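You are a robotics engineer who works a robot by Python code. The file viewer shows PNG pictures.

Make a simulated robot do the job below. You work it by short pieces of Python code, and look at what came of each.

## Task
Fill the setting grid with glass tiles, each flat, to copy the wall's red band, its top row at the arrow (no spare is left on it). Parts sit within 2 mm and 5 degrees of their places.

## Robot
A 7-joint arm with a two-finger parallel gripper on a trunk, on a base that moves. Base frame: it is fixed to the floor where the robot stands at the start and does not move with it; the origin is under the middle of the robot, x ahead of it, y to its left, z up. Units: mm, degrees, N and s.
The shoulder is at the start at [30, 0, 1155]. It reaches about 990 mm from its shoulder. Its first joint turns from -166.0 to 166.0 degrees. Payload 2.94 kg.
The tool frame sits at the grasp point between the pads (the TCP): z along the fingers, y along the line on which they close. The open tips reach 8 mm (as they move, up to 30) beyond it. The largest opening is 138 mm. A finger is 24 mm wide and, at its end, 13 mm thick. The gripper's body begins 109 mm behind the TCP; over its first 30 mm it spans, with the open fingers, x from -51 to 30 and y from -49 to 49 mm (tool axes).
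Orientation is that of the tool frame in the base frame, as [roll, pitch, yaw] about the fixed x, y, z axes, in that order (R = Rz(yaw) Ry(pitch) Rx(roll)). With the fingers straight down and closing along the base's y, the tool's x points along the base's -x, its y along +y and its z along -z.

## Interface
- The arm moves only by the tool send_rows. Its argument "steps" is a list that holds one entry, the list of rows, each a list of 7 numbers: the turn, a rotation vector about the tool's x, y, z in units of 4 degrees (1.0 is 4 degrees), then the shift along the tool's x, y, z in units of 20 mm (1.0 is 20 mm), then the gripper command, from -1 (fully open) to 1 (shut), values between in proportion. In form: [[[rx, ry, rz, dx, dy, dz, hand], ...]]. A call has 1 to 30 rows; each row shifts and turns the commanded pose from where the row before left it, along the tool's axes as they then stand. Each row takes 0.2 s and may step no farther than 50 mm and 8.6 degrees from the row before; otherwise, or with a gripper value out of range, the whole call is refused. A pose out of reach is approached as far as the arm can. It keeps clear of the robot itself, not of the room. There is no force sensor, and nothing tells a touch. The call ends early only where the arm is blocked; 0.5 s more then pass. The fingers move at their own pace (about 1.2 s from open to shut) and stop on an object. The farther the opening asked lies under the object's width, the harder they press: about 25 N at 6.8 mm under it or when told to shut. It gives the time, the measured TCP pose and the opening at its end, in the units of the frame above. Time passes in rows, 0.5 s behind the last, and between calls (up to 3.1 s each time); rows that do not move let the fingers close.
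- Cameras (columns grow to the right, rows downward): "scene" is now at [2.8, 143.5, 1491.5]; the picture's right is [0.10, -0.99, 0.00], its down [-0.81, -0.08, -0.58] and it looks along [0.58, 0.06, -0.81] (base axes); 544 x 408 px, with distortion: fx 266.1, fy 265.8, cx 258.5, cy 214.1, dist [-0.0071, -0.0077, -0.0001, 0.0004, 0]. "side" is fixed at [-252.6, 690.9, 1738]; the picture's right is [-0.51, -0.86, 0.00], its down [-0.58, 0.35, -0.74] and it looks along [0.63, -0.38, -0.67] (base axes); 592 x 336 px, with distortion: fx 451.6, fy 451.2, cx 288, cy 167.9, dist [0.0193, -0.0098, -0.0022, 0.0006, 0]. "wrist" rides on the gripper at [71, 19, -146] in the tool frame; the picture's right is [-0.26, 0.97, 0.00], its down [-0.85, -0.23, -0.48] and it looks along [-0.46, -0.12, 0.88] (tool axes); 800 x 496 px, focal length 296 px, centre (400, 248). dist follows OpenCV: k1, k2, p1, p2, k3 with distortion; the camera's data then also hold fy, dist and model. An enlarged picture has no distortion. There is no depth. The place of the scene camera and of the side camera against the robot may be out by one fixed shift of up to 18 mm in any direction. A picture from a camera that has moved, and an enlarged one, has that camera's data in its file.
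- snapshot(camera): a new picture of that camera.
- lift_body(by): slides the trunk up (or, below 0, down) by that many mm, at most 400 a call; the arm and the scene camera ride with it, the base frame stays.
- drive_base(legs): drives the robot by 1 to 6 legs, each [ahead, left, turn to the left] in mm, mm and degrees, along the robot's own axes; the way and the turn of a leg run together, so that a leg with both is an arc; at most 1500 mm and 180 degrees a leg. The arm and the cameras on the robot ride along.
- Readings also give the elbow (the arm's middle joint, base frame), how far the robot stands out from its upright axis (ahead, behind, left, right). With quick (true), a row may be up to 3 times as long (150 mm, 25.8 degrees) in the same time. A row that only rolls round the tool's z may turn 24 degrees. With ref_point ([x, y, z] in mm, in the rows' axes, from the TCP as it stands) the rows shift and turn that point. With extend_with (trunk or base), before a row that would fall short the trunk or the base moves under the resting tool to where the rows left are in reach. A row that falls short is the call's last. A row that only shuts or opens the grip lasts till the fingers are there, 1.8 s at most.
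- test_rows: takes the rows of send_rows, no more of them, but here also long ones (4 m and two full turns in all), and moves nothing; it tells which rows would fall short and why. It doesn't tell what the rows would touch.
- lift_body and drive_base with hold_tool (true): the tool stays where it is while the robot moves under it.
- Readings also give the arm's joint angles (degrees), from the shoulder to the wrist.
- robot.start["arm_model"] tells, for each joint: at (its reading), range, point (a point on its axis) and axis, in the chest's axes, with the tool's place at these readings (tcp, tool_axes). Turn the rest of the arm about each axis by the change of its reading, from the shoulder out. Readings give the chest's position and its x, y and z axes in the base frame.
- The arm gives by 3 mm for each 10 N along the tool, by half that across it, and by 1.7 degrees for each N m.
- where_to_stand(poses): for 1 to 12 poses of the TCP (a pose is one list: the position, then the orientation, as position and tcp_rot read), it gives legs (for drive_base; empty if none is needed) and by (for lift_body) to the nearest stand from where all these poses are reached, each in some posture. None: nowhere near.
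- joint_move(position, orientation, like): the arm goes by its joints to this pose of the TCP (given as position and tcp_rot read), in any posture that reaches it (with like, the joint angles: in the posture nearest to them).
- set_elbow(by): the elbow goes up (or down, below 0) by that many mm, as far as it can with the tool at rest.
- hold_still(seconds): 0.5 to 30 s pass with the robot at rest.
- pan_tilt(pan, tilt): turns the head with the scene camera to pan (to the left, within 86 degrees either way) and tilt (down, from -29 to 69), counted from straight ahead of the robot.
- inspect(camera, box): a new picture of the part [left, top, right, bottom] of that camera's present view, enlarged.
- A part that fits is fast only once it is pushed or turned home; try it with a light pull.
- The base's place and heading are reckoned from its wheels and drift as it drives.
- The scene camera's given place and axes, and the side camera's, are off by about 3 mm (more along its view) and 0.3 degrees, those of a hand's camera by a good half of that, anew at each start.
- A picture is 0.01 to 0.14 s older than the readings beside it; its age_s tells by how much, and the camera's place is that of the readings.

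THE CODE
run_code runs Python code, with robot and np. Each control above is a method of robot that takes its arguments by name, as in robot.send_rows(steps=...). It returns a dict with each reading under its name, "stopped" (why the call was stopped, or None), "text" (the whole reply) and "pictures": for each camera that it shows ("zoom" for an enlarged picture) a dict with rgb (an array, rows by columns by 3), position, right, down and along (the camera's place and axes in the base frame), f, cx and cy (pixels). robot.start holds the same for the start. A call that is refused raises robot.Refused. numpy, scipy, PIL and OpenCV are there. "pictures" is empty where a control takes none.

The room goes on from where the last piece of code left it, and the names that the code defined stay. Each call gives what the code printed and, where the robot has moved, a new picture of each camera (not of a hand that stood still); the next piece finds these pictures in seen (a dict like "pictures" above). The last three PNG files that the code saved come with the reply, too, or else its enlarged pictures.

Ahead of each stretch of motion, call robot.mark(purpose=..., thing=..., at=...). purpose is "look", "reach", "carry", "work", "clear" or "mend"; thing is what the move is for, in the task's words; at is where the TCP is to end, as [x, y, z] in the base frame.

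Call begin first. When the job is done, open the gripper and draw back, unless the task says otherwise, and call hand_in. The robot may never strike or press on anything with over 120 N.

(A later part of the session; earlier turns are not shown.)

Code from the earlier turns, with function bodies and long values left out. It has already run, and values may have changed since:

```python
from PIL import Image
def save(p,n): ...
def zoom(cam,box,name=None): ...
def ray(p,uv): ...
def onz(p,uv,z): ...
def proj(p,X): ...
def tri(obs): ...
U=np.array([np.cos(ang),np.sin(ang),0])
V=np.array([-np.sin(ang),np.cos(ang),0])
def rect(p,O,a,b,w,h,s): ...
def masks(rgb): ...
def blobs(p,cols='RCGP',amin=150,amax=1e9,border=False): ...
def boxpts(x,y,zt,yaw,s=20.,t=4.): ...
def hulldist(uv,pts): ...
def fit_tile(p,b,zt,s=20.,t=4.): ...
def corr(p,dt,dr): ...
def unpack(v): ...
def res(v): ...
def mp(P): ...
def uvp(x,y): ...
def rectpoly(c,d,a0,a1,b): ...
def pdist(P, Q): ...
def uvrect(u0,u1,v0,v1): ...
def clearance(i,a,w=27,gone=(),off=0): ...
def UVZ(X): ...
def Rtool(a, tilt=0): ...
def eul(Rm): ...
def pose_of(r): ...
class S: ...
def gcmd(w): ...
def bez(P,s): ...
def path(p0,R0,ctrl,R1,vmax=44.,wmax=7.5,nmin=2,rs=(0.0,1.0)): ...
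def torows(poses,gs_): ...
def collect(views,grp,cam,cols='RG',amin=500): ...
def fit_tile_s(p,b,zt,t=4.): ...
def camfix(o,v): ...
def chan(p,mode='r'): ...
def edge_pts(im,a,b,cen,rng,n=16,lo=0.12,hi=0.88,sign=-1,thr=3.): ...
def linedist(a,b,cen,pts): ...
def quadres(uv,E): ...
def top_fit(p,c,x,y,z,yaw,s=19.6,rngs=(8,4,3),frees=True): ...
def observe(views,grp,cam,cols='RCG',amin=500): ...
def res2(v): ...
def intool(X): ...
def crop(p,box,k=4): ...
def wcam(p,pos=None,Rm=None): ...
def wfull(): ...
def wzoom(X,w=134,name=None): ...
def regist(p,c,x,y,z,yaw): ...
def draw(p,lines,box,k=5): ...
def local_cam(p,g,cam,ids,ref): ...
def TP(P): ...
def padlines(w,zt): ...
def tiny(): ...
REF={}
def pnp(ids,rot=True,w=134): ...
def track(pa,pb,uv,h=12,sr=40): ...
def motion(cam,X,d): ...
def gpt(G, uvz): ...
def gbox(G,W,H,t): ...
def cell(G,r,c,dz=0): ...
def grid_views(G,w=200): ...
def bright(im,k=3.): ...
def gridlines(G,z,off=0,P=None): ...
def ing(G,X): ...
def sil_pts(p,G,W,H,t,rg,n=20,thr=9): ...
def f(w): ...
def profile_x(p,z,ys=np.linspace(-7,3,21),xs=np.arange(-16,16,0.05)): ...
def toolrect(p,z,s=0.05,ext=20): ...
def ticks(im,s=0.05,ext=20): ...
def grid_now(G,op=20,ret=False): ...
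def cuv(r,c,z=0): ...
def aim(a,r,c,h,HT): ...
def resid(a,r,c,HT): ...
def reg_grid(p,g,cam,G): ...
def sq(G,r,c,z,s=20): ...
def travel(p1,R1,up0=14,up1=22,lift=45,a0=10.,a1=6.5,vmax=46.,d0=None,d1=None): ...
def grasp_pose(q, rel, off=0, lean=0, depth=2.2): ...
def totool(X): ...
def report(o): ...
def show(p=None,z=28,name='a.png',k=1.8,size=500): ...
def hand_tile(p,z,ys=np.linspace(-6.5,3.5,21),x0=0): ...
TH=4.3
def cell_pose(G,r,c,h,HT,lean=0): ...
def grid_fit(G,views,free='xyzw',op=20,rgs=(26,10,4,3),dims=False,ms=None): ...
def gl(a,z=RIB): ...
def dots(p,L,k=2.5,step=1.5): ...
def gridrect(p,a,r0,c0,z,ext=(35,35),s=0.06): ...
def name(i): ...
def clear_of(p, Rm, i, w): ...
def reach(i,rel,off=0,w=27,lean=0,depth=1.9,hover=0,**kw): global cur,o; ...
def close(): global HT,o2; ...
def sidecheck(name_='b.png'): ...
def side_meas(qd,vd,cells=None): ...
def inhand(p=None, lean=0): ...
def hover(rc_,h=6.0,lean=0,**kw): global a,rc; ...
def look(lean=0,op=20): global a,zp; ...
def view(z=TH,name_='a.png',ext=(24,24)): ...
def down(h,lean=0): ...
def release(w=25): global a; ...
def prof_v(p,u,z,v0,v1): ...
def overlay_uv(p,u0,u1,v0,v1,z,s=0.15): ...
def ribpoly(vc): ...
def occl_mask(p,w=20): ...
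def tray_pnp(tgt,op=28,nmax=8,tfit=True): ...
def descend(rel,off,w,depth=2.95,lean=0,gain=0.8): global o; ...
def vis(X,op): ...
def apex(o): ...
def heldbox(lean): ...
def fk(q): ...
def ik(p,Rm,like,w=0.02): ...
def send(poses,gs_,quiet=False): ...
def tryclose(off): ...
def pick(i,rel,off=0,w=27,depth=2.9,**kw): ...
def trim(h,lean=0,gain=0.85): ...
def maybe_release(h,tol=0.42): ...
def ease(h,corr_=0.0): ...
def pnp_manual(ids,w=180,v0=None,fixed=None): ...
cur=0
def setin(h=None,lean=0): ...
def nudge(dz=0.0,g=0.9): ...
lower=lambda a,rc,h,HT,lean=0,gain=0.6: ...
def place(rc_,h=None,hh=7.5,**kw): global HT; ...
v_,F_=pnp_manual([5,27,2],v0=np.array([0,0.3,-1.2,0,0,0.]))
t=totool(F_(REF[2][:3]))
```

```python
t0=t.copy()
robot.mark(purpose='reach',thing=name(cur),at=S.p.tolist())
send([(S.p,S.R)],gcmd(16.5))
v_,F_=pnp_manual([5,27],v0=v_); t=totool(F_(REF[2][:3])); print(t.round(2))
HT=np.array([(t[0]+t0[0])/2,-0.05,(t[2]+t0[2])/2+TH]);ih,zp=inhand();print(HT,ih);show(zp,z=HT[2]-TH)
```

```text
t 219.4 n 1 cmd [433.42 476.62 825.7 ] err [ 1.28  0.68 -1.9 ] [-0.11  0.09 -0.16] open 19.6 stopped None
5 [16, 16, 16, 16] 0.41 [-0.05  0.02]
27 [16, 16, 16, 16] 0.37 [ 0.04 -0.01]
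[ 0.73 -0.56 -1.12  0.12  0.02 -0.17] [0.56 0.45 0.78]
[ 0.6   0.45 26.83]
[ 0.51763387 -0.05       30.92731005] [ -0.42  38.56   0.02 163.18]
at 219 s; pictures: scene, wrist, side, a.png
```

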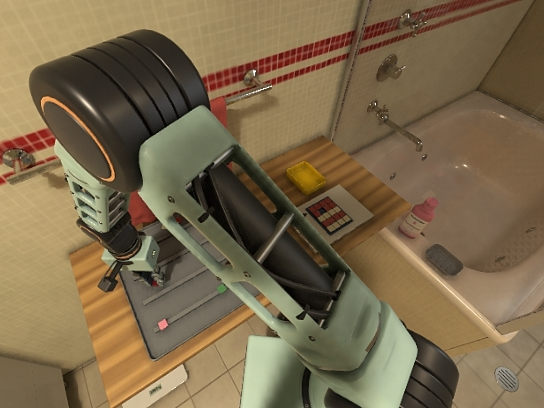

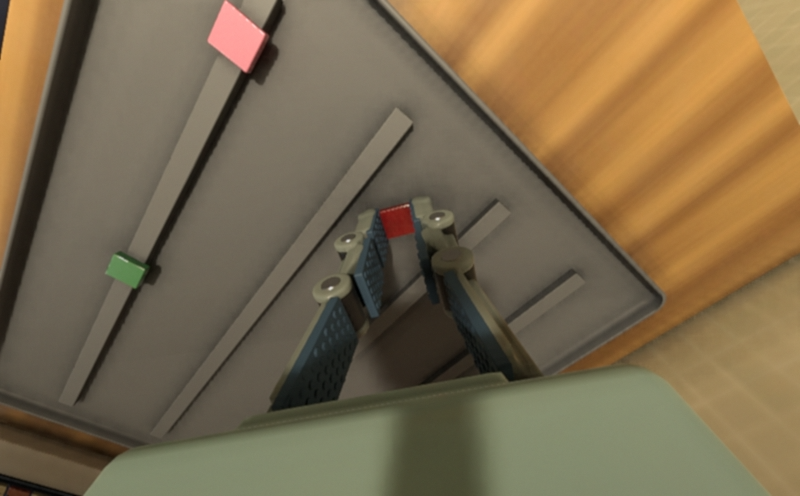

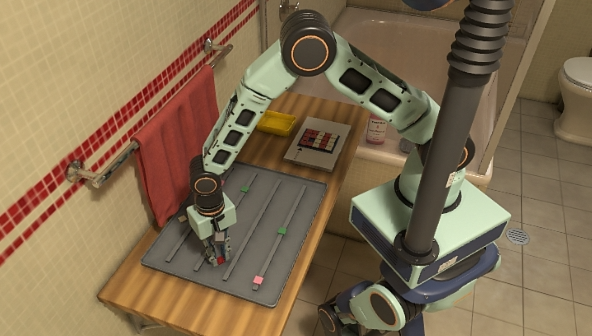

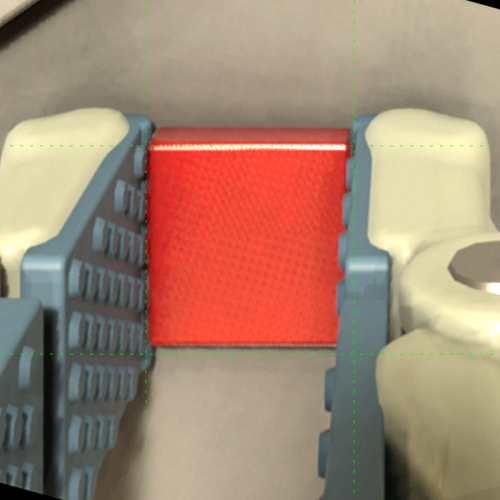

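```python
place((1,1),up0=20,lift=55)
```

```text
t 223.5 n 19 cmd [710.27  20.64 845.58] err [ 0.93  0.26 -1.78] [-0.14  0.02 -0.2 ] open 19.6 stopped None
joints [12.2, 45.1, 14.2, 102.6, -18.1, 34.5, -25.7]
grid [-50.95   0.    -0.01] [0.04 0.12] off [-1.17  0.24  0.93] resid [0.93 0.76 6.57] inhand [ -0.17 166.02  -0.03 276.66]
t 224.3 n 3 cmd [709.64  20.85 843.41] err [ 1.36 -0.45 -2.31] [-0.08 -0.06  0.15] open 19.6 stopped None
grid [-51.27   0.02  -0.02] [0.03 0.1 ] off [-1.24  0.23  0.67] resid [0.4  0.39 4.67] inhand [ -0.26 120.22  -0.08 264.72]
NOT released
at 224 s; pictures: scene, wrist, side, a.png
```

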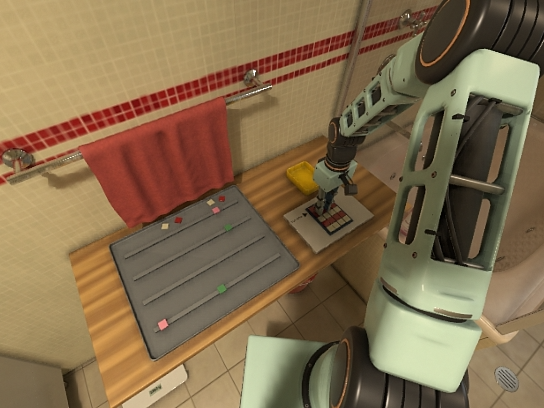

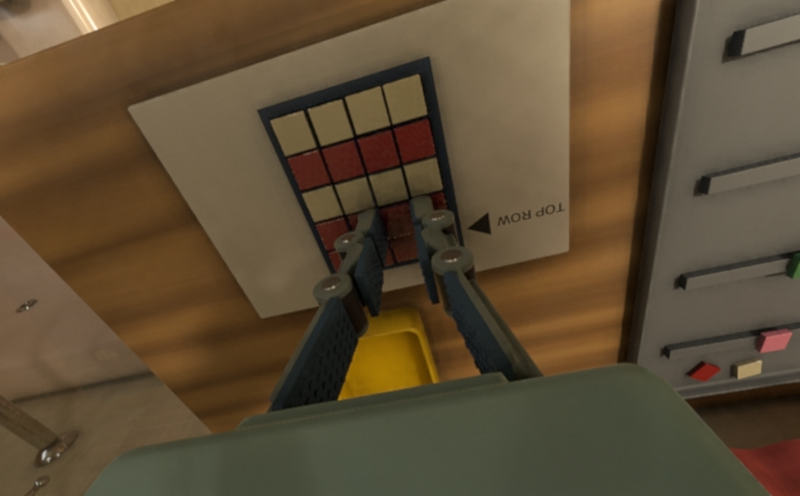

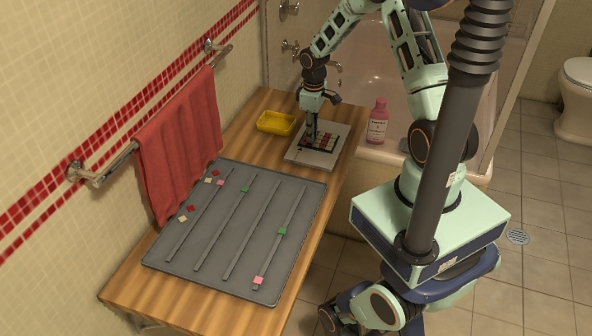

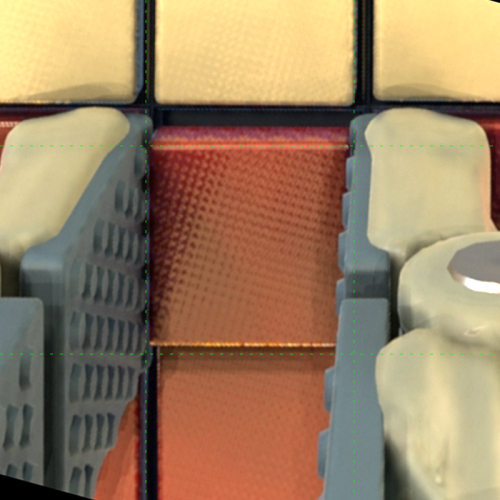

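```python
nudge(0.0,0.85)
maybe_release(4.7,0.39)
```

```text
t 224.7 n 2 cmd [709.17  20.9  843.41] err [ 1.53 -0.5  -2.31] [-0.08 -0.06  0.15] open 19.6 stopped None
grid [-51.28   0.02  -0.02] [0.04 0.11] off [-1.47  0.29  0.75] resid [0.25 0.2  4.59] inhand [ -0.26 103.2   -0.08 278.82]
t 225.4 n 1 cmd [709.17  20.9  843.41] err [ 1.63 -0.6  -2.01] [-0.01 -0.14  0.15] open 25.1 stopped None
after release resid [0.34 0.21 4.96]
at 225 s; pictures: scene, wrist, side, a.png
```

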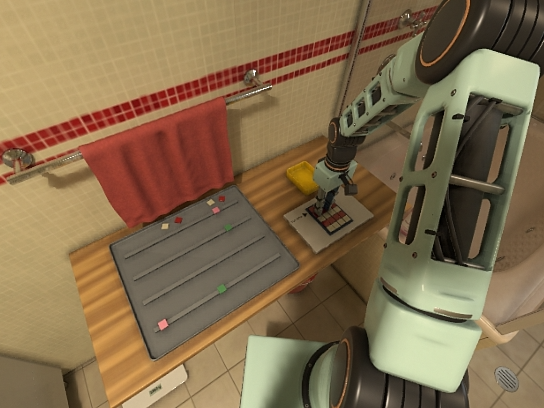

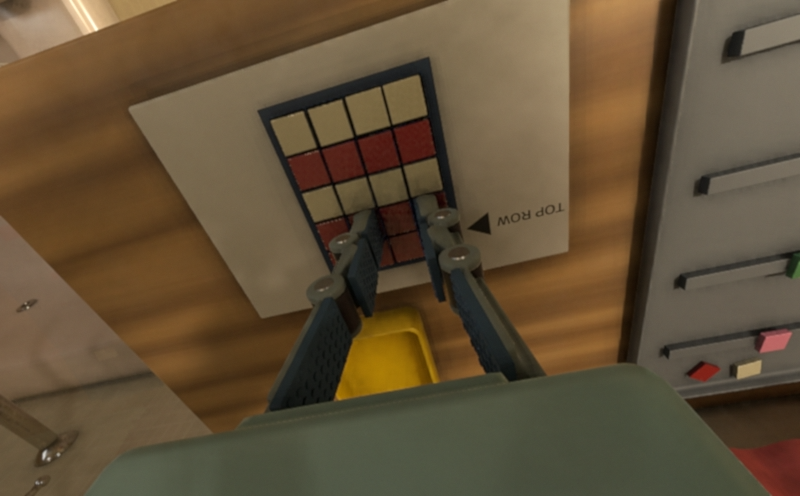

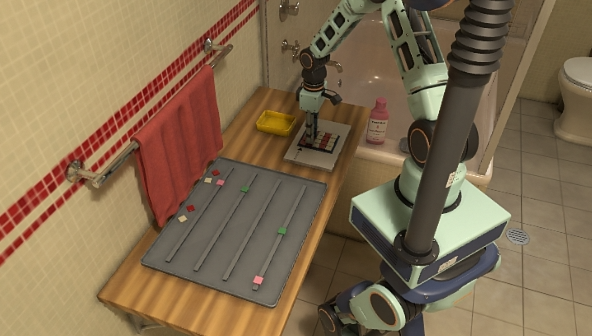

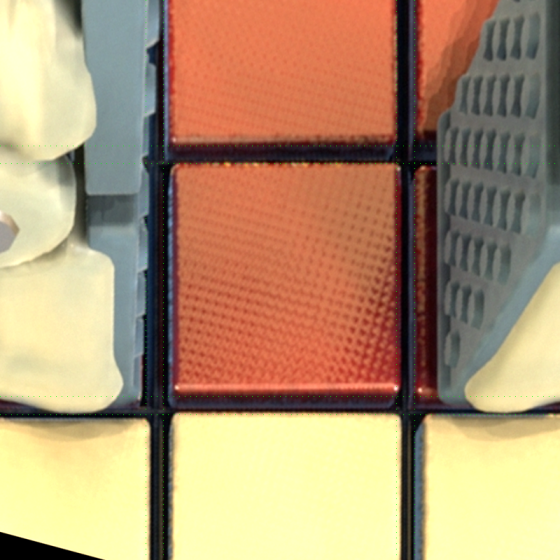

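```python
p0=S.p.copy();Z=np.array([0,0,1.]);p1=p0-70*V+20*U+125*Z
Q=np.array([p0]+[bez([p0+20*Z,p0+60*Z,p1-0.3*(p1-p0-60*Z),p1],s) for s in np.linspace(0,1,200)])
L=np.r_[0,np.cumsum(np.linalg.norm(np.diff(Q,axis=0),axis=1))]
n=9;tt=np.arange(1,n+1)/n;sk=L[-1]*(3*tt**2-2*tt**3)
P=[(np.array([np.interp(x,L,Q[:,k]) for k in range(3)]),S.R) for x in sk]
gs=[S.g,S.g]+list(np.linspace(S.g,-1,n-2+1)[1:])
print(np.round([p-p0 for p,_ in P],1),np.round(gs,2))
robot.mark(purpose='clear',thing='setting grid',at=p1.tolist())
r=send(P,gs);print(r['text'])
```

```text
[[  0.    0.    5.2]
 [  0.    0.   19.1]
 [ -1.9  -2.7  38.8]
 [ -7.9 -11.2  60.2]
 [-16.3 -23.3  80.4]
 [-25.5 -36.3  98.1]
 [-33.7 -48.1 112.2]
 [-39.6 -56.4 121.5]
 [-41.8 -59.6 125. ]] [ 0.64  0.64  0.4   0.17 -0.06 -0.3  -0.53 -0.77 -1.  ]
t 227.6 n 9 cmd [667.35 -38.69 968.41] err [ 1.55  1.39 -2.71] [-0.23 -0.19  0.05] open 138.0 stopped None
joints [24.2, 26.8, 18.9, 110.0, -12.2, 44.7, -37.8]
time: 227.6
position: [668.9, -37.3, 965.7]
tcp_rot: [-179.7, 0.0, -141.0]
opening: 138.0
joint angles: [24.2, 26.8, 18.9, 110.0, -12.2, 44.7, -37.8]
elbow: [392.3, -34.4, 1464.5]
joints allow a turn about the tool's z of: [270.0, -170.0]
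trunk travel left (down, up): [-375.0, 79.0]
robot x, y, heading: [183.9, 35.3, -0.3]
stands out: [546.0, 283.0, 283.0, 283.0]
chest position: [186.0, 34.2, 1156.4]
chest axes: [[1.0, -0.0029, 0.0001], [0.0029, 1.0, 0.0], [-0.0001, 0.0, 1.0]]
head pan, tilt: [5.8, 54.4]
at 228 s; pictures: scene, wrist, side
```

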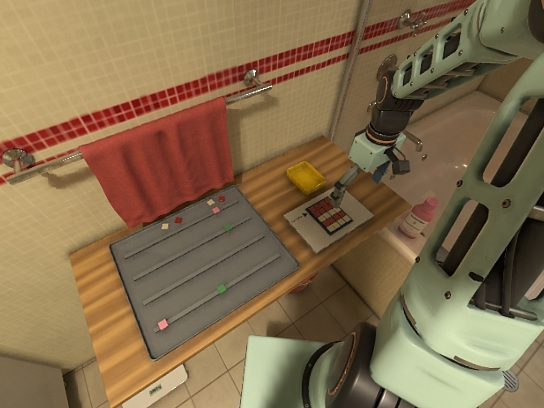

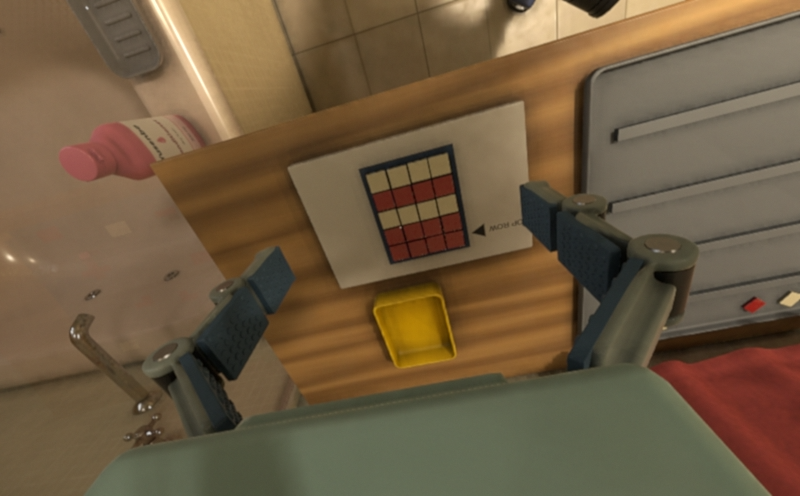

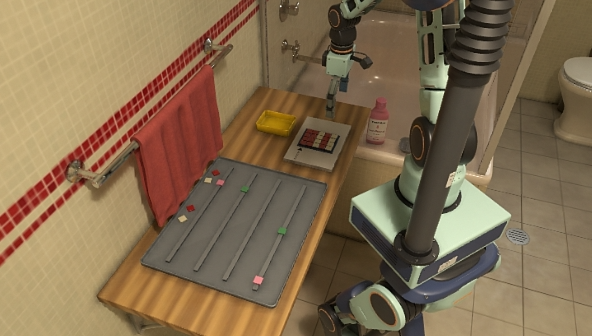

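```python
pw=robot.inspect(camera='wrist',box=[330,135,510,275])['pictures']['zoom']
Image.fromarray(pw['rgb']).rotate(180).save('w.png')
ps=robot.inspect(camera='scene',box=[285,183,375,251])['pictures']['zoom']
Image.fromarray(ps['rgb']).save('s.png')
pb=robot.inspect(camera='scene',box=[250,20,370,110])['pictures']['zoom']
Image.fromarray(pb['rgb']).save('b.png')
print(pw['rgb'].shape)
```

```text
(496, 800, 3)
at 228 s; pictures: w.png, s.png, b.png
```

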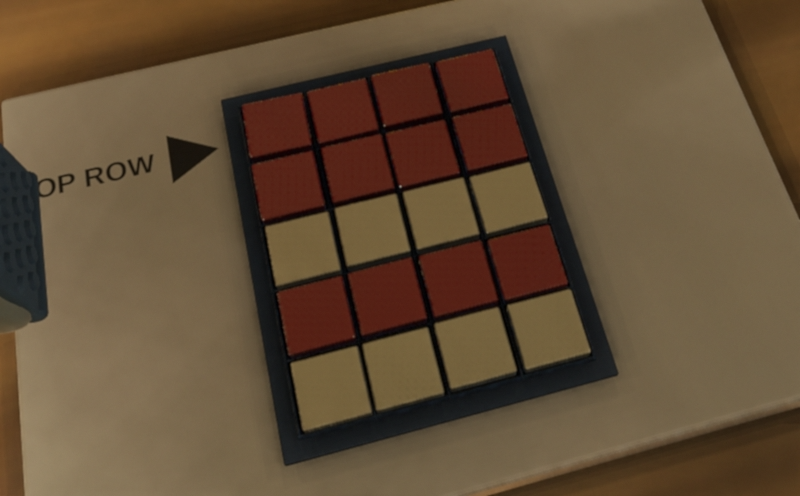

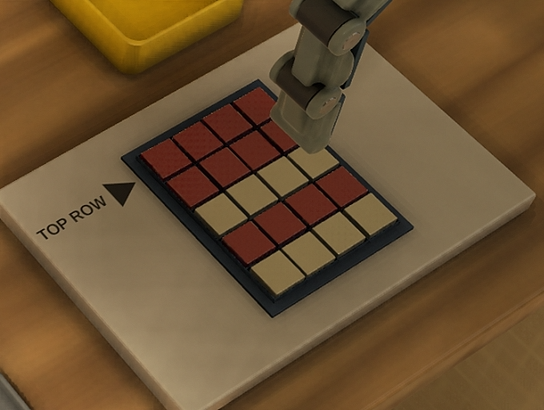

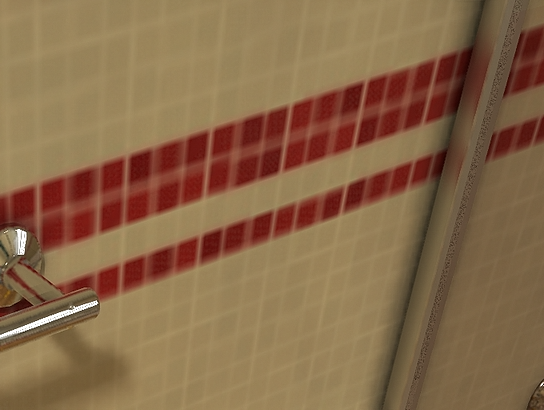

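```python
qd,vd=sidecheck()
print(side_meas(qd,vd))
pz=robot.inspect(camera='side',box=[285,120,350,162])['pictures']['zoom']
Image.fromarray(pz['rgb']).resize((1184,672),Image.LANCZOS).save('z.png')
pz=robot.inspect(camera='side',box=[130,140,340,310])['pictures']['zoom']
Image.fromarray(pz['rgb']).save('t.png')
```

```text
{(0, 0): array([ 0.41,  0.33, -1.34, 19.66]), (1, 0): array([ 0.16,  0.02,  0.34, 19.58]), (1, 2): array([ 0.56, -0.02,  0.12, 19.38]), (2, 0): array([ 0.82, -0.04,  0.09, 19.46]), (0, 2): array([ 0.57,  0.52, -0.33, 19.51]), (2, 2): array([ 1.07,  0.33, -0.03, 19.31]), (4, 0): array([ 0.8 , -0.11,  0.14, 19.55]), (4, 2): array([ 0.4 ,  0.48,  0.06, 19.41]), (3, 0): array([ 0.75,  0.17,  0.49, 19.59]), (3, 2): array([ 0.96,  0.34,  0.33, 19.4 ]), (2, 3): array([ 0.84,  0.01,  0.73, 19.27]), (0, 3): array([ 0.58,  0.16,  0.55, 19.29]), (4, 3): array([ 0.74,  0.3 ,  0.03, 19.35]), (2, 1): array([ 1.05,  0.43, -0.1 , 19.32]), (4, 1): array([ 0.45,  0.01,  0.17, 19.42]), (3, 1): array([ 0.89,  0.42,  0.69, 19.37]), (3, 3): array([ 0.56, -0.13,  0.23, 19.32]), (0, 1): array([ 0.71, -0.05,  0.35, 19.43]), (1, 3): array([ 0.63,  0.07,  0.02, 19.26]), (1, 1): array([ 0.99,  0.24,  0.05, 19.4 ])}
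at 228 s; pictures: b.png, z.png, t.png
```

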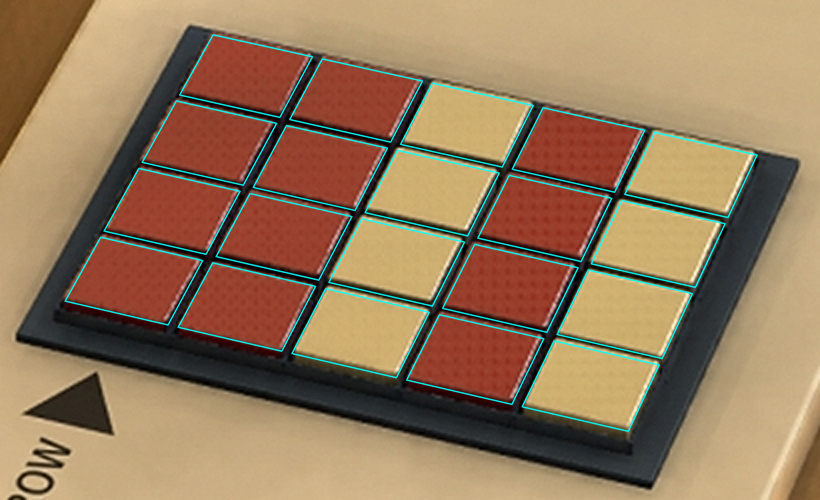

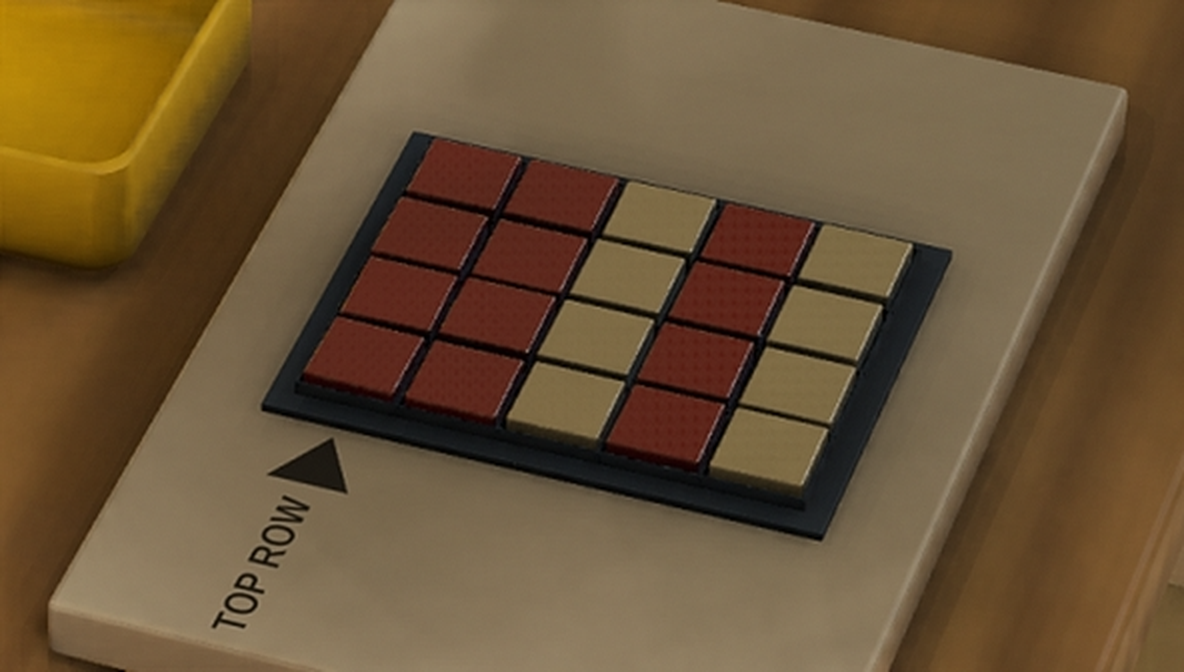

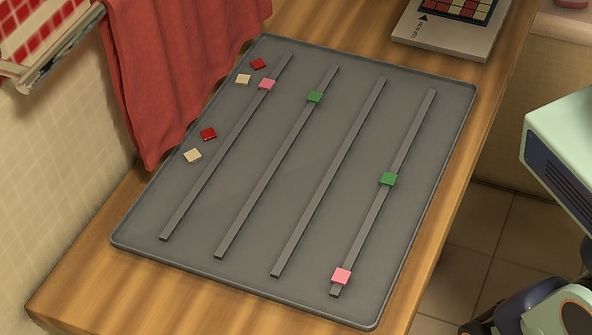

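Request:
hand_in()

```text
Handed in.
```

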